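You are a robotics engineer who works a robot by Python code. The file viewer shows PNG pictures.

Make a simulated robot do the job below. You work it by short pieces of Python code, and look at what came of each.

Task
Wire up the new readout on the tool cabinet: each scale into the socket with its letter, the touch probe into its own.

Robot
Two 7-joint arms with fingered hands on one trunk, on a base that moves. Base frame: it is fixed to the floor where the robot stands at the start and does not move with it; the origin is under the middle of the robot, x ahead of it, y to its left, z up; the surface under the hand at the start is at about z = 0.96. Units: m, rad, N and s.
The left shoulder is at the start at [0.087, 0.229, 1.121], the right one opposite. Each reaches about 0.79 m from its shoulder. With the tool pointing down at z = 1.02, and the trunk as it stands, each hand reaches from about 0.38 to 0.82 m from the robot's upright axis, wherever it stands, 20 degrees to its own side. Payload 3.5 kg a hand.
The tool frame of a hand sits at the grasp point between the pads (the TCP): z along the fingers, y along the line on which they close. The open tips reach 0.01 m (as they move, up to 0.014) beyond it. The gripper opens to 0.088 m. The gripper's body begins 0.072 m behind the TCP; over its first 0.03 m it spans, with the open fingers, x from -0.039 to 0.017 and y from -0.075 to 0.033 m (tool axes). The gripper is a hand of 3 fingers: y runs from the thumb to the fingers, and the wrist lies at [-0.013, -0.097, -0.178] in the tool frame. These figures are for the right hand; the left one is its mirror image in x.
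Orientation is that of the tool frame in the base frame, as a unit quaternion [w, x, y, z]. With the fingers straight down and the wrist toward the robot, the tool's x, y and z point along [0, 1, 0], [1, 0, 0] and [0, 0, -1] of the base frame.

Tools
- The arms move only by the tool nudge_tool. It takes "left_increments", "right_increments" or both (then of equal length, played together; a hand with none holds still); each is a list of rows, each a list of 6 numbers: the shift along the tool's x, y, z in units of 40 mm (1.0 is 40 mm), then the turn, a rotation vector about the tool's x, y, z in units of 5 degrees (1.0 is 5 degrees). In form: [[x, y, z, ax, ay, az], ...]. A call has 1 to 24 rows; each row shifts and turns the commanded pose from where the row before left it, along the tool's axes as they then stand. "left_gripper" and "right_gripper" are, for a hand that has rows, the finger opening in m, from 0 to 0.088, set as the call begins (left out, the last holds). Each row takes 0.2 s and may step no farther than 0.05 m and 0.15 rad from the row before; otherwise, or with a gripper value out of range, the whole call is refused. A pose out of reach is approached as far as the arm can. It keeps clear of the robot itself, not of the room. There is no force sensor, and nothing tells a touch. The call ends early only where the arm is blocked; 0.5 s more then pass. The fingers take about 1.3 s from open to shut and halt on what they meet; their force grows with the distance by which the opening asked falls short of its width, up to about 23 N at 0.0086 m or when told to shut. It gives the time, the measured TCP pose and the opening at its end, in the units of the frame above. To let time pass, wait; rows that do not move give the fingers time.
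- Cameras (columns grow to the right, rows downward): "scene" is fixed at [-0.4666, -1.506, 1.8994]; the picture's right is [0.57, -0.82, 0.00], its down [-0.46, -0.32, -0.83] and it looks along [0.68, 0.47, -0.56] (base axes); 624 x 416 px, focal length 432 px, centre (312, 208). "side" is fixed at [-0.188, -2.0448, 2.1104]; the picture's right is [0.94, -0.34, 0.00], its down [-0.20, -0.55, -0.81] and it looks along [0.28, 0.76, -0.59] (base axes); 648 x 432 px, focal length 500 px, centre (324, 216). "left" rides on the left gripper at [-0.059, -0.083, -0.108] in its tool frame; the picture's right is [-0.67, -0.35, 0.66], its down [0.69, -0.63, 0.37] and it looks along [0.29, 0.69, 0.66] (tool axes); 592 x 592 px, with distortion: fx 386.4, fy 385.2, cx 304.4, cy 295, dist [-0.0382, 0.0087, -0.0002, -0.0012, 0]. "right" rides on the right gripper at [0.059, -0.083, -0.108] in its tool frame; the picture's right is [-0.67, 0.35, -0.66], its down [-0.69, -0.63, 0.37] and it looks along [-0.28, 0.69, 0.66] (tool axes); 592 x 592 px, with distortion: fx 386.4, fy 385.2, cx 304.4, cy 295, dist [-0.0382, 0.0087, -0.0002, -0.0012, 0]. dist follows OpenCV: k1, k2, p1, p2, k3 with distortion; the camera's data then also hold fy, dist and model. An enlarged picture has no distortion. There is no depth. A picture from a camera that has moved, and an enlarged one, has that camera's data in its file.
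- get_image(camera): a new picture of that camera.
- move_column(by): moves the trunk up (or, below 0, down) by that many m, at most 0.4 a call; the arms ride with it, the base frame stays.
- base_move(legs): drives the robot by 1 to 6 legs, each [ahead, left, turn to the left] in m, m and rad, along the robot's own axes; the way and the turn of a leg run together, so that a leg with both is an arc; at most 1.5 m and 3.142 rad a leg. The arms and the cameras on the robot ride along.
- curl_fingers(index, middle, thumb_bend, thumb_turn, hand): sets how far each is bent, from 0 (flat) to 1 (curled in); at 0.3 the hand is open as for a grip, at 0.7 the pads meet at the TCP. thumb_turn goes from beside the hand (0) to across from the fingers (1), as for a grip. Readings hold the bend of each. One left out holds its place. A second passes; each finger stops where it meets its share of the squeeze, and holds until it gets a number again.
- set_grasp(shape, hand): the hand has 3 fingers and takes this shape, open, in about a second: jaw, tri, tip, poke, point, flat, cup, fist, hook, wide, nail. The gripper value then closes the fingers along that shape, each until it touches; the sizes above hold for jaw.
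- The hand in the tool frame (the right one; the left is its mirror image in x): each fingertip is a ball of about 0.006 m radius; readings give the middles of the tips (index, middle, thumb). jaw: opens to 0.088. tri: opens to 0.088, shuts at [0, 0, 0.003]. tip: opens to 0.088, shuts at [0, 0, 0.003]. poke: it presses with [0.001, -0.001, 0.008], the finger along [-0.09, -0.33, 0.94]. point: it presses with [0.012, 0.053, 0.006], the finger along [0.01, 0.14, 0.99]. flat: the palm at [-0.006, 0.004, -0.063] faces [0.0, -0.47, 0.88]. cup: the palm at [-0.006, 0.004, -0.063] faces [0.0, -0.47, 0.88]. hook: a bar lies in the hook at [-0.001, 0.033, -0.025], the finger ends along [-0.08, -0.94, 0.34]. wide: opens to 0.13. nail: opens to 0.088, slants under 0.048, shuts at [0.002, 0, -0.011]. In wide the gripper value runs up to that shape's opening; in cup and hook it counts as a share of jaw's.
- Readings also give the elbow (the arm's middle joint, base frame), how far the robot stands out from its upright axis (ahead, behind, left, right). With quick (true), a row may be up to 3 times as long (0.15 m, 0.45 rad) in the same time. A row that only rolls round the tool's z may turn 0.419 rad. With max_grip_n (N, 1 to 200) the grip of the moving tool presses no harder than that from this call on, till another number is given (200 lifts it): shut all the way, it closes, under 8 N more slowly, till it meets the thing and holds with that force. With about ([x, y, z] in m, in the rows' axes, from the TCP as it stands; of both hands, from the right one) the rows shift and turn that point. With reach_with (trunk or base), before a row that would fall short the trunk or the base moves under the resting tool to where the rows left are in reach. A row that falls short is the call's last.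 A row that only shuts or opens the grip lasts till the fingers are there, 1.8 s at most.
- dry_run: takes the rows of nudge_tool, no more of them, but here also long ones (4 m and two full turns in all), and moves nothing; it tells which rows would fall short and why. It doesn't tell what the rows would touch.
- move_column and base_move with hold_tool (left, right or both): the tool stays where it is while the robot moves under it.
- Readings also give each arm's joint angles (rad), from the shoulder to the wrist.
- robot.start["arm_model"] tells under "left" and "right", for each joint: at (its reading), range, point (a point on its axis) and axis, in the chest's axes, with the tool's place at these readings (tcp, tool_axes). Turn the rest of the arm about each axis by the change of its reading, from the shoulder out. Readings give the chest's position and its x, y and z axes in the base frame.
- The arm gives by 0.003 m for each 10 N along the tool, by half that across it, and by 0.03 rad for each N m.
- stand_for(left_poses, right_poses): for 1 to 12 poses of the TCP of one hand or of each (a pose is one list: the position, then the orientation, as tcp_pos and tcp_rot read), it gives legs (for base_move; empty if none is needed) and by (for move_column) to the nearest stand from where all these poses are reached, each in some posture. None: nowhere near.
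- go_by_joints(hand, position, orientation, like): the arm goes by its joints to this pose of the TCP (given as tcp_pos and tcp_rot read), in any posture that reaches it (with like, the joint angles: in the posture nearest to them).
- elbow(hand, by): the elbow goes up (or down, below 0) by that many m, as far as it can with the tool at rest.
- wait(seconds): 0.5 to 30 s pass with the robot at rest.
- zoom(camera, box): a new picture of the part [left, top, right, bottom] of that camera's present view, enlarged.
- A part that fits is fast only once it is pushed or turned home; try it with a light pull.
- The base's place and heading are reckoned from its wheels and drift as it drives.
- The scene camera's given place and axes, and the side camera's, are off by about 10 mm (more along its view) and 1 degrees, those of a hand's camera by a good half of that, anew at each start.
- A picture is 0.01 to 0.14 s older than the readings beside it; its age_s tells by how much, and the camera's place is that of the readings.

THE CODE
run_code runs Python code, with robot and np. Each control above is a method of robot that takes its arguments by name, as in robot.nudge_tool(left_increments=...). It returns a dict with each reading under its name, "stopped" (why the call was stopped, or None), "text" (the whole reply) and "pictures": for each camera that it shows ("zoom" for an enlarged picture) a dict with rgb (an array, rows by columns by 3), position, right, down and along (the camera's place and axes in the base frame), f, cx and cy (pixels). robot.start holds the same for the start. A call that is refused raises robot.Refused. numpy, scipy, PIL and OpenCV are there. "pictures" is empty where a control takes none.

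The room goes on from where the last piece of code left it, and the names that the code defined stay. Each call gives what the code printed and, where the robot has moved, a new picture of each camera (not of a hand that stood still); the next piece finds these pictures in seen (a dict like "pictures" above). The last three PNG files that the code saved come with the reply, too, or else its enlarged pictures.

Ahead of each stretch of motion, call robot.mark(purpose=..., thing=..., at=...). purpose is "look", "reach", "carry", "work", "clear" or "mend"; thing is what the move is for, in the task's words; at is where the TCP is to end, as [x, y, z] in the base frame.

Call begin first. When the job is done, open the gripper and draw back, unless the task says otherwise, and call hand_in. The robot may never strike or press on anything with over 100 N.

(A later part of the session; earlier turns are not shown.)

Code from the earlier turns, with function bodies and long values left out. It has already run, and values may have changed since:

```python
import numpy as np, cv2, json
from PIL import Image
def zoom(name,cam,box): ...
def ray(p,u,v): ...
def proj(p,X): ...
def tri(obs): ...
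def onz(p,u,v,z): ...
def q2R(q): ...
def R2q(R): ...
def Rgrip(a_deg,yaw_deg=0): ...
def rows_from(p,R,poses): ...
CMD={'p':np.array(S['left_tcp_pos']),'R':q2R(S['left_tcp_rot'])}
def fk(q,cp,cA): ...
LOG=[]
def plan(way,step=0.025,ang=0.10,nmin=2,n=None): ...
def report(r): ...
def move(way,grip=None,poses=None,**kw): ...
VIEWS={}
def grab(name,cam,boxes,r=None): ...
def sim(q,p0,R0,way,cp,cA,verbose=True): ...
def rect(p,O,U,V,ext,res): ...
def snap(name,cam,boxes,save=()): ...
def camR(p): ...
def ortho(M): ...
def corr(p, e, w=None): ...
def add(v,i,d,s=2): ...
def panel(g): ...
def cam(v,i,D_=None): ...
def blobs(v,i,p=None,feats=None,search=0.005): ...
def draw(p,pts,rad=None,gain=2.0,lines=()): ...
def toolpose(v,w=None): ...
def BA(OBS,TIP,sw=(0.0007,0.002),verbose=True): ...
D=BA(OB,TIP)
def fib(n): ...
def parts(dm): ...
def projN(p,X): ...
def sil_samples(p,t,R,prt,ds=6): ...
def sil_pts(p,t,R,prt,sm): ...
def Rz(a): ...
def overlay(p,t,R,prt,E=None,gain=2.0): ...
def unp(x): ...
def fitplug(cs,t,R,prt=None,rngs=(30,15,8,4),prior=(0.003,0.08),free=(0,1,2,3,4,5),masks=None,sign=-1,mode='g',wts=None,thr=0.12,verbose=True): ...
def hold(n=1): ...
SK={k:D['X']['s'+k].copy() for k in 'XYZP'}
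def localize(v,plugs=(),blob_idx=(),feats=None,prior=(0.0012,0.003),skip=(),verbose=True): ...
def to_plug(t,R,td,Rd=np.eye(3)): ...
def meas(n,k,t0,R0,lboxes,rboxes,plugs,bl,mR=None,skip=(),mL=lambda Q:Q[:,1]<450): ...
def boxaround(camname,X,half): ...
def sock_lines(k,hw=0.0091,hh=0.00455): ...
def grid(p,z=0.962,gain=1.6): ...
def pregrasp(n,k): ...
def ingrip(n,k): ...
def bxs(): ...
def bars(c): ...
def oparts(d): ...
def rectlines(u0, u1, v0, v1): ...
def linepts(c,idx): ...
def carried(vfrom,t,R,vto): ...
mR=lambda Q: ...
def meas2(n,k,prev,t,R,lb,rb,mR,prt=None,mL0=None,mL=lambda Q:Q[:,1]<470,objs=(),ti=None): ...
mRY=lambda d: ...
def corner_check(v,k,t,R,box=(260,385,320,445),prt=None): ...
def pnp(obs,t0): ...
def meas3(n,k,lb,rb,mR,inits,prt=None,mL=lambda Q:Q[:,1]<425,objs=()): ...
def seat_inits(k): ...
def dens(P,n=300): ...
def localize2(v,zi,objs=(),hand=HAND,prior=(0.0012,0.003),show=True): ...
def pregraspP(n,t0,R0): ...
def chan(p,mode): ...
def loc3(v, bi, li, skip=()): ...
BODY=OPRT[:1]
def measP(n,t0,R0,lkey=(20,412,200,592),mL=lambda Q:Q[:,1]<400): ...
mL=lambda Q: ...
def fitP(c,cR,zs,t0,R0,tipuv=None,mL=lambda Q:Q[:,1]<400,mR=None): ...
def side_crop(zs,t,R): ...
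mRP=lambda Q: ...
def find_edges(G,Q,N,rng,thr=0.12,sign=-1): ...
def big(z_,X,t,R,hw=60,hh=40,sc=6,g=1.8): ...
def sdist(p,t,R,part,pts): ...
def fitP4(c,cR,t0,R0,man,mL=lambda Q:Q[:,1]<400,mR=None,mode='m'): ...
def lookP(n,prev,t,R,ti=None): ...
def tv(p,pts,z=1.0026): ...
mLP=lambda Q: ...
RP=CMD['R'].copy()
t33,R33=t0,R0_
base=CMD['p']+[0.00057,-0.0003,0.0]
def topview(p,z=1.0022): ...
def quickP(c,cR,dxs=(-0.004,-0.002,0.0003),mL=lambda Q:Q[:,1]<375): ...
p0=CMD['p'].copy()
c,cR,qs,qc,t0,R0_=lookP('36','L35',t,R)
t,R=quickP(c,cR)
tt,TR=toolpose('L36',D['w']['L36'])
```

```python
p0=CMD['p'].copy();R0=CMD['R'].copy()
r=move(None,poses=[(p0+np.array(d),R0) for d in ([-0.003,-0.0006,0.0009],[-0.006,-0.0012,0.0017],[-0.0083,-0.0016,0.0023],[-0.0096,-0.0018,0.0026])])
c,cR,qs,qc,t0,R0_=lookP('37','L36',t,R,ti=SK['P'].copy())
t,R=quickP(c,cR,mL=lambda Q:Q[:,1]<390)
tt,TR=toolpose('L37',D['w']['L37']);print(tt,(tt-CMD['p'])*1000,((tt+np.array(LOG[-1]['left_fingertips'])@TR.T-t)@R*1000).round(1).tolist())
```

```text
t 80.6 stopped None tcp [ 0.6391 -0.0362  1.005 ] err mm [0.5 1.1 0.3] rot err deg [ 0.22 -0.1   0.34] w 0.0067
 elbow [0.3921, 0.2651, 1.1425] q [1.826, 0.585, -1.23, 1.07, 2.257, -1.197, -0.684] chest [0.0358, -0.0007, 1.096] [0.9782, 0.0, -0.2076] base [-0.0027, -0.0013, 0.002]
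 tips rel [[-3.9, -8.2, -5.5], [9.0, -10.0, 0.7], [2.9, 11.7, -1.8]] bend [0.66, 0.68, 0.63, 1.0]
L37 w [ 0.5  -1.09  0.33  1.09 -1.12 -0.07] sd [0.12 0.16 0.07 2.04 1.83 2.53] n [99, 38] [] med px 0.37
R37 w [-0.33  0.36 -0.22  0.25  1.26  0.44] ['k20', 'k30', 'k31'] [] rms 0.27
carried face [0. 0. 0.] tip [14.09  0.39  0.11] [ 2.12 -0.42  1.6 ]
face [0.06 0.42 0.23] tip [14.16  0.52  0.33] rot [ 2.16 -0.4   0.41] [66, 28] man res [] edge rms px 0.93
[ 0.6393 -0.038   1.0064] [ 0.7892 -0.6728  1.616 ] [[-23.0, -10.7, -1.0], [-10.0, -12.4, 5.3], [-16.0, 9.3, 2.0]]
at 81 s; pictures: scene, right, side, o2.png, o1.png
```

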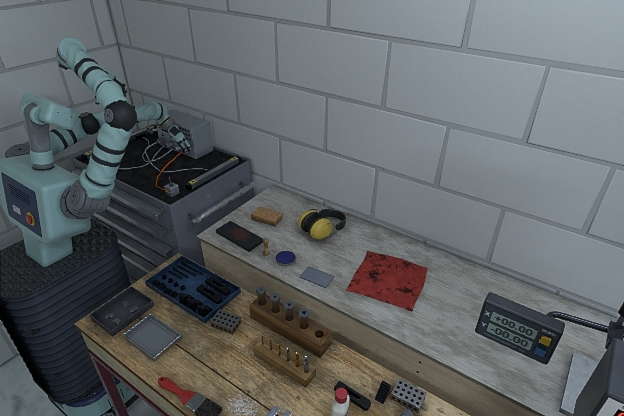

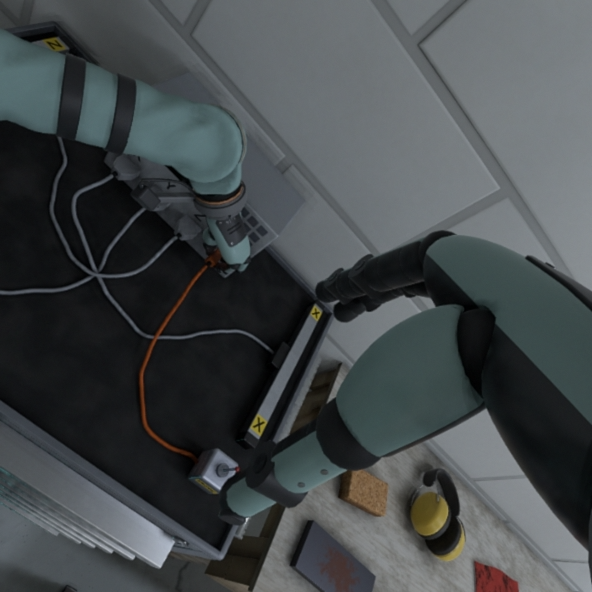

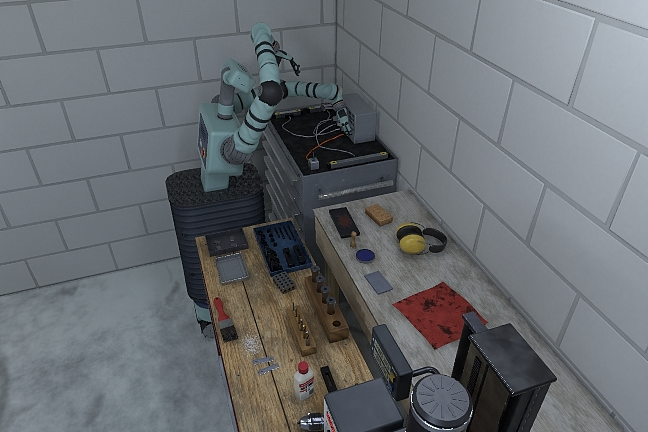

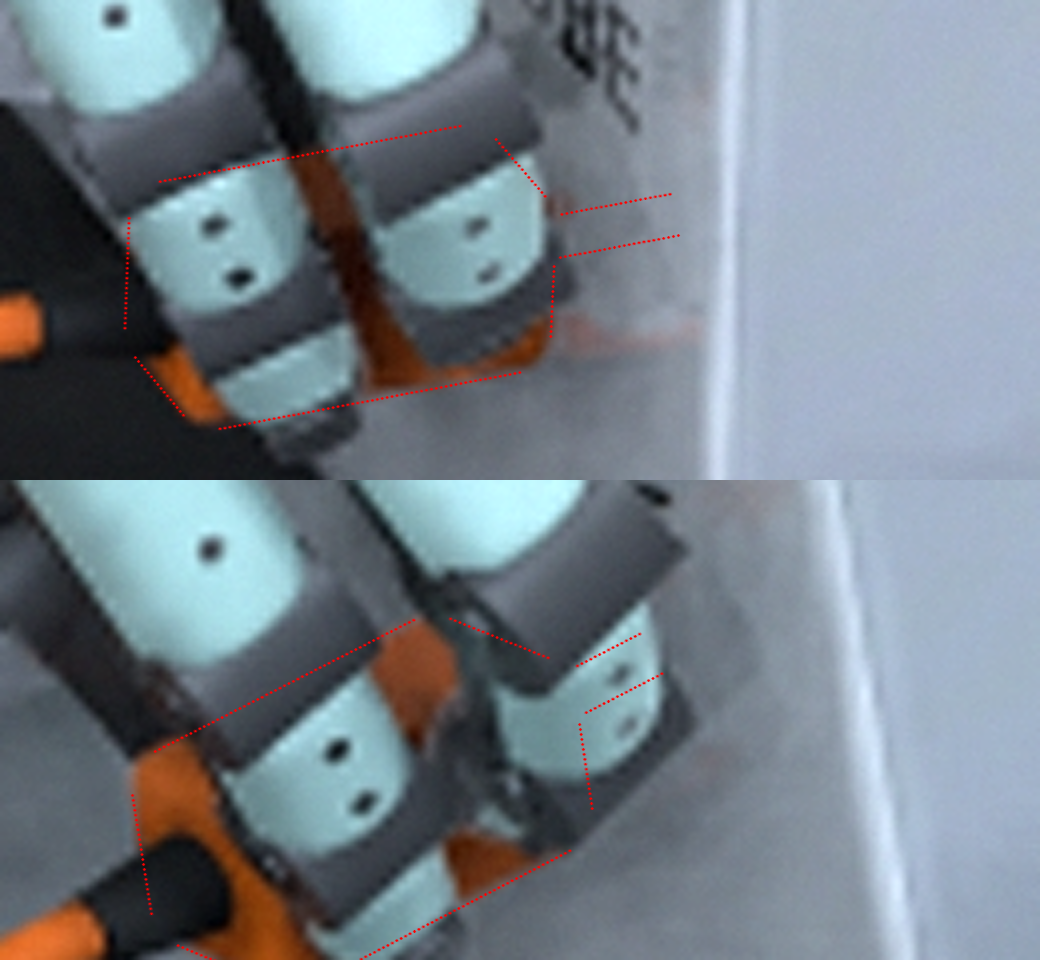

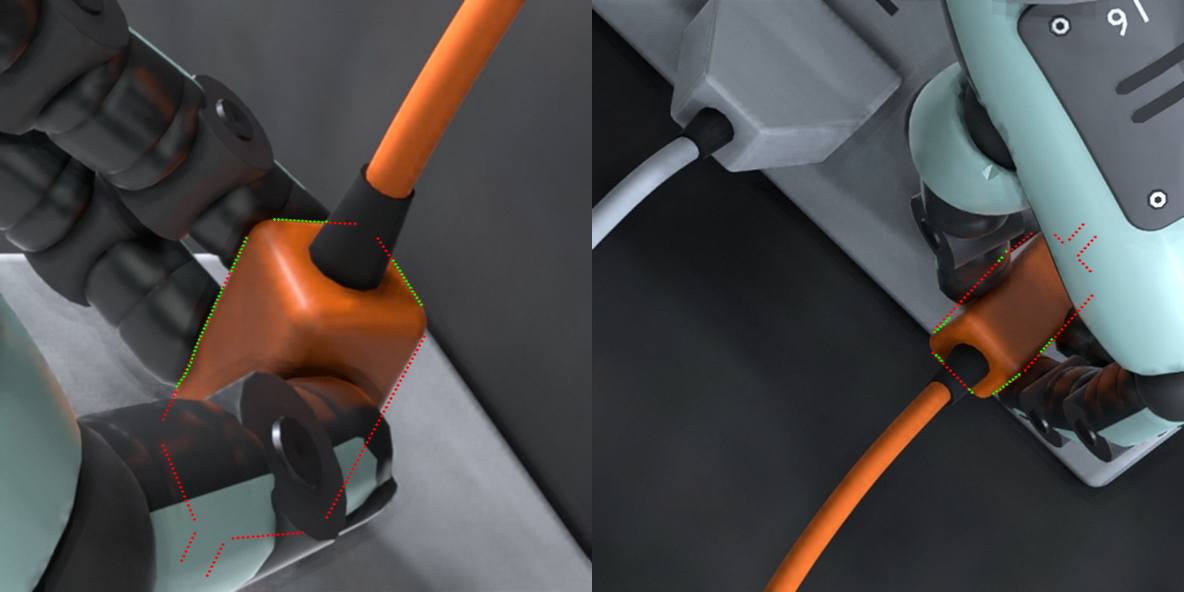

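```python
p0=CMD['p'].copy();R0=CMD['R'].copy()
end=np.array([0.51,0.07,1.17])
robot.mark(purpose='clear',thing="touch probe's plug",at=[float(v) for v in end])
r=move(None,poses=hold(3)+plan([(p0+[-0.016,0,0.035],R0)],n=4),grip=0.034)
r=move([((0.57,-0.005,1.11),R0),(end,Rgrip(16,20))],grip=0.088,step=0.022)
snap('R40','right',[[95,135,185,225],[150,190,240,280],[180,170,328,318]]);loc3('R40',(2,),())
ims=[]
for k,i in (('X',0),('Y',0),('Z',1),('P',1)):
    c_=cam('R40',i);uv=proj(c_,SK[k]+[-0.032,0,0]);sc=c_['f']/(386*592/120)
    if k!='P': t_,R_,E=fitplug([c_],SK[k]+[0.0004,0,0],np.eye(3),rngs=(10,8,6,4),free=(0,5),thr=0.05,masks=[lambda Q:mRY((Q-uv)/sc)])
    else: t_,R_,E=fitplug([c_],SK[k]+[0.0,0,0],np.eye(3),BODY,rngs=(10,8,6,4),free=(0,5),thr=0.25,mode='o')
    print(k,(t_-SK[k])*1000)
Image.fromarray(np.clip(np.hstack([VIEWS['R40']['z'][i]['rgb'] for i in (0,1)])*1.7,0,255).astype(np.uint8)).save('o1.png')
Image.fromarray(np.clip(robot.zoom(camera='side',box=[260,85,410,185])['pictures']['zoom']['rgb']*1.3,0,255).astype(np.uint8)).save('o2.png')
Image.fromarray(np.clip(robot.zoom(camera='side',box=[315,108,369,144])['pictures']['zoom']['rgb']*1.5,0,255).astype(np.uint8)).save('o3.png')
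```

```text
t 83.4 stopped None tcp [ 0.6242 -0.038   1.042 ] err mm [ 1.6 -0.7  2.3] rot err deg [ 0.14 -0.09  0.1 ] w 0.0342
 elbow [0.3894, 0.2704, 1.1642] q [1.878, 0.627, -1.215, 1.133, 2.281, -1.243, -0.606] chest [0.0353, -0.0012, 1.0961] [0.9783, 0.0, -0.2072] base [-0.0029, -0.0013, 0.002]
 tips rel [[-7.0, -21.9, -3.5], [7.6, -24.1, 0.9], [4.4, 24.1, -1.2]] bend [0.55, 0.55, 0.54, 1.0]
t 86.4 stopped None tcp [0.5086 0.0708 1.171 ] err mm [-1.4  0.8  1. ] rot err deg [-0.15  0.09 -0.01] w 0.0831
 elbow [0.2983, 0.3879, 1.2711] q [2.236, 1.152, -1.354, 1.735, 2.33, -1.318, 0.213] chest [0.036, 0.0011, 1.0923] [0.9778, -0.0001, -0.2094] base [-0.0029, -0.0013, 0.002]
 tips rel [[13.1, -47.9, -3.4], [26.6, -44.6, -0.5], [-17.2, 46.8, -0.8]] bend [0.3, 0.3, 0.34, 0.97]
R40 w [-0.77  0.41  0.22  0.64  1.37  0.2 ] ['k00', 'k01', 'k02', 'k10', 'k11', 'k12', 'k20', 'k21', 'k22', 'k30', 'k31', 'k32'] [] rms 0.18
plug [0.6584 0.1384 1.0021] rot deg [ 0.    0.   -1.03] n [21] med 0.08 sd [0.11 3.53]
X [0.175 0.    0.   ]
plug [0.6587 0.0803 1.0021] rot deg [ 0.    0.   -0.08] n [21] med 0.03 sd [0.13 3.67]
Y [0.4866 0.     0.    ]
plug [0.6587 0.0222 1.0021] rot deg [ 0.  0. -1.] n [19] med 0.25 sd [0.16 4.23]
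Z [0.4506 0.     0.    ]
plug [ 0.6583 -0.0358  1.0021] rot deg [0.   0.   0.11] n [46] med 0.23 sd [0.13 2.74]
P [0.0822 0.     0.    ]
at 86 s; pictures: scene, left, side, o1.png, o2.png, o3.png
```

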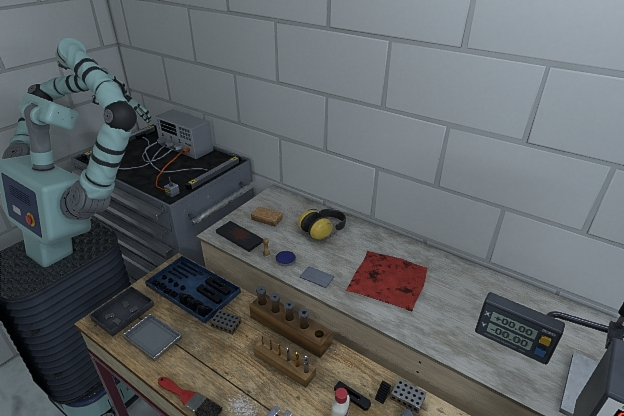

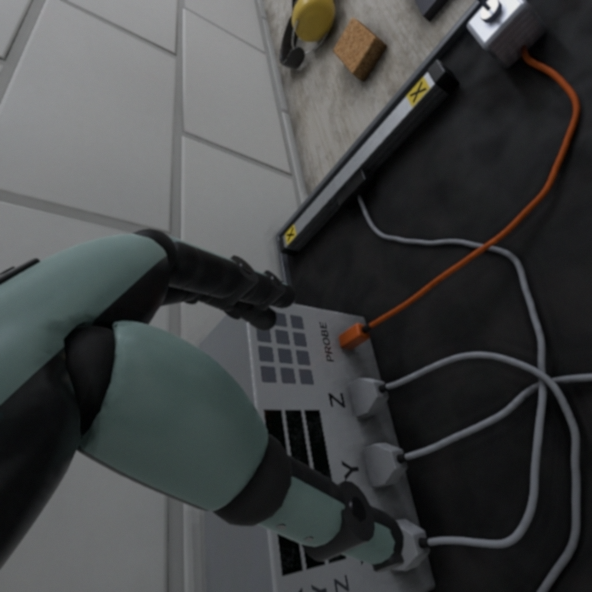

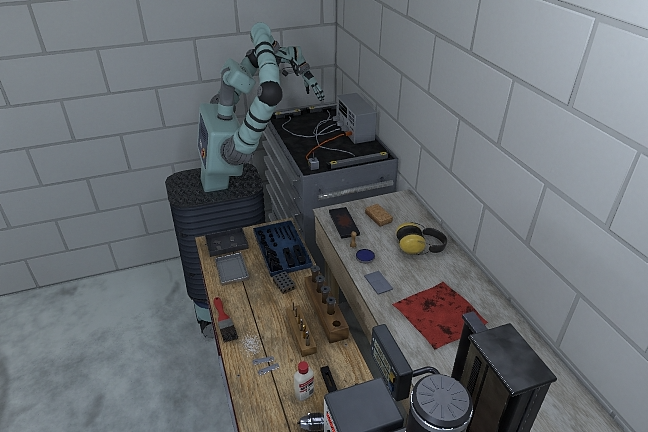

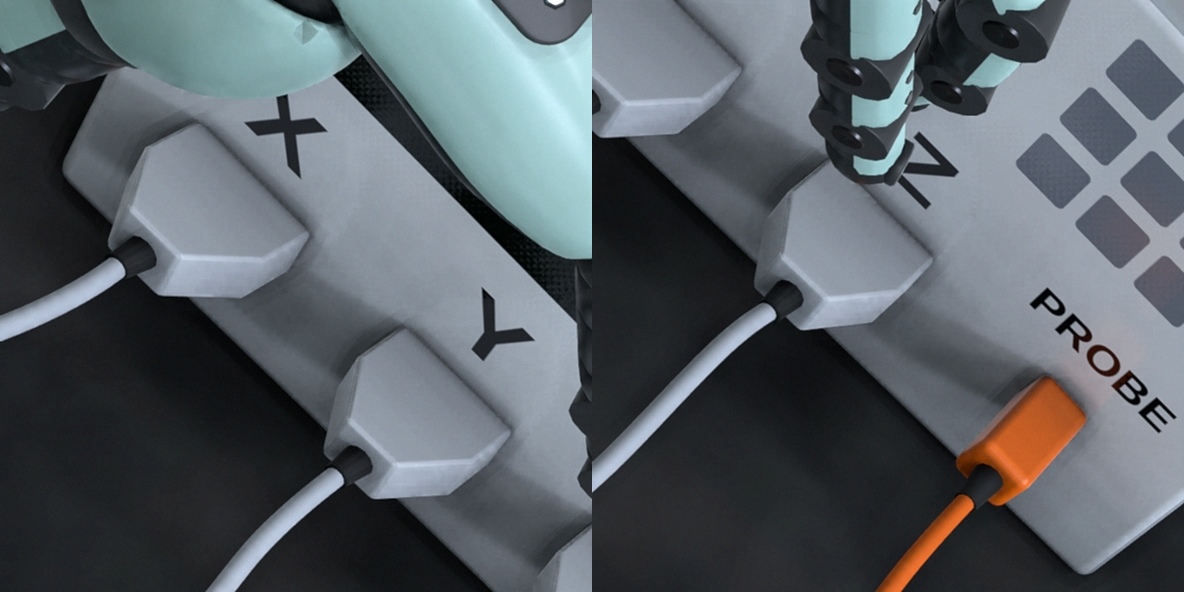

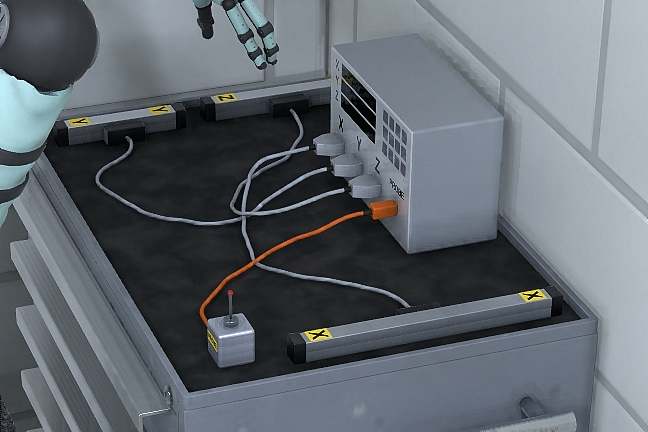

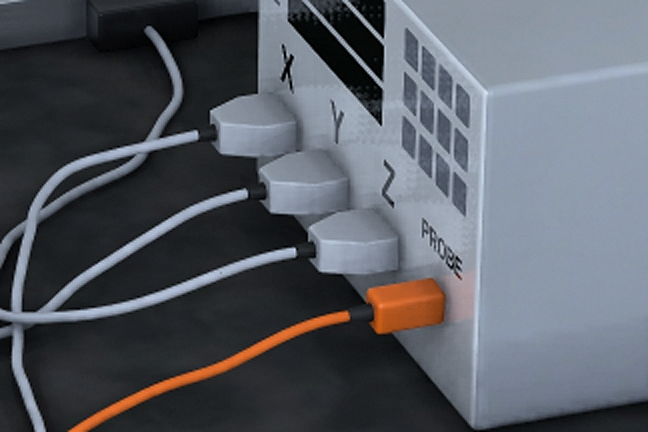

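Request:
hand_in()

```text
Handed in.
```

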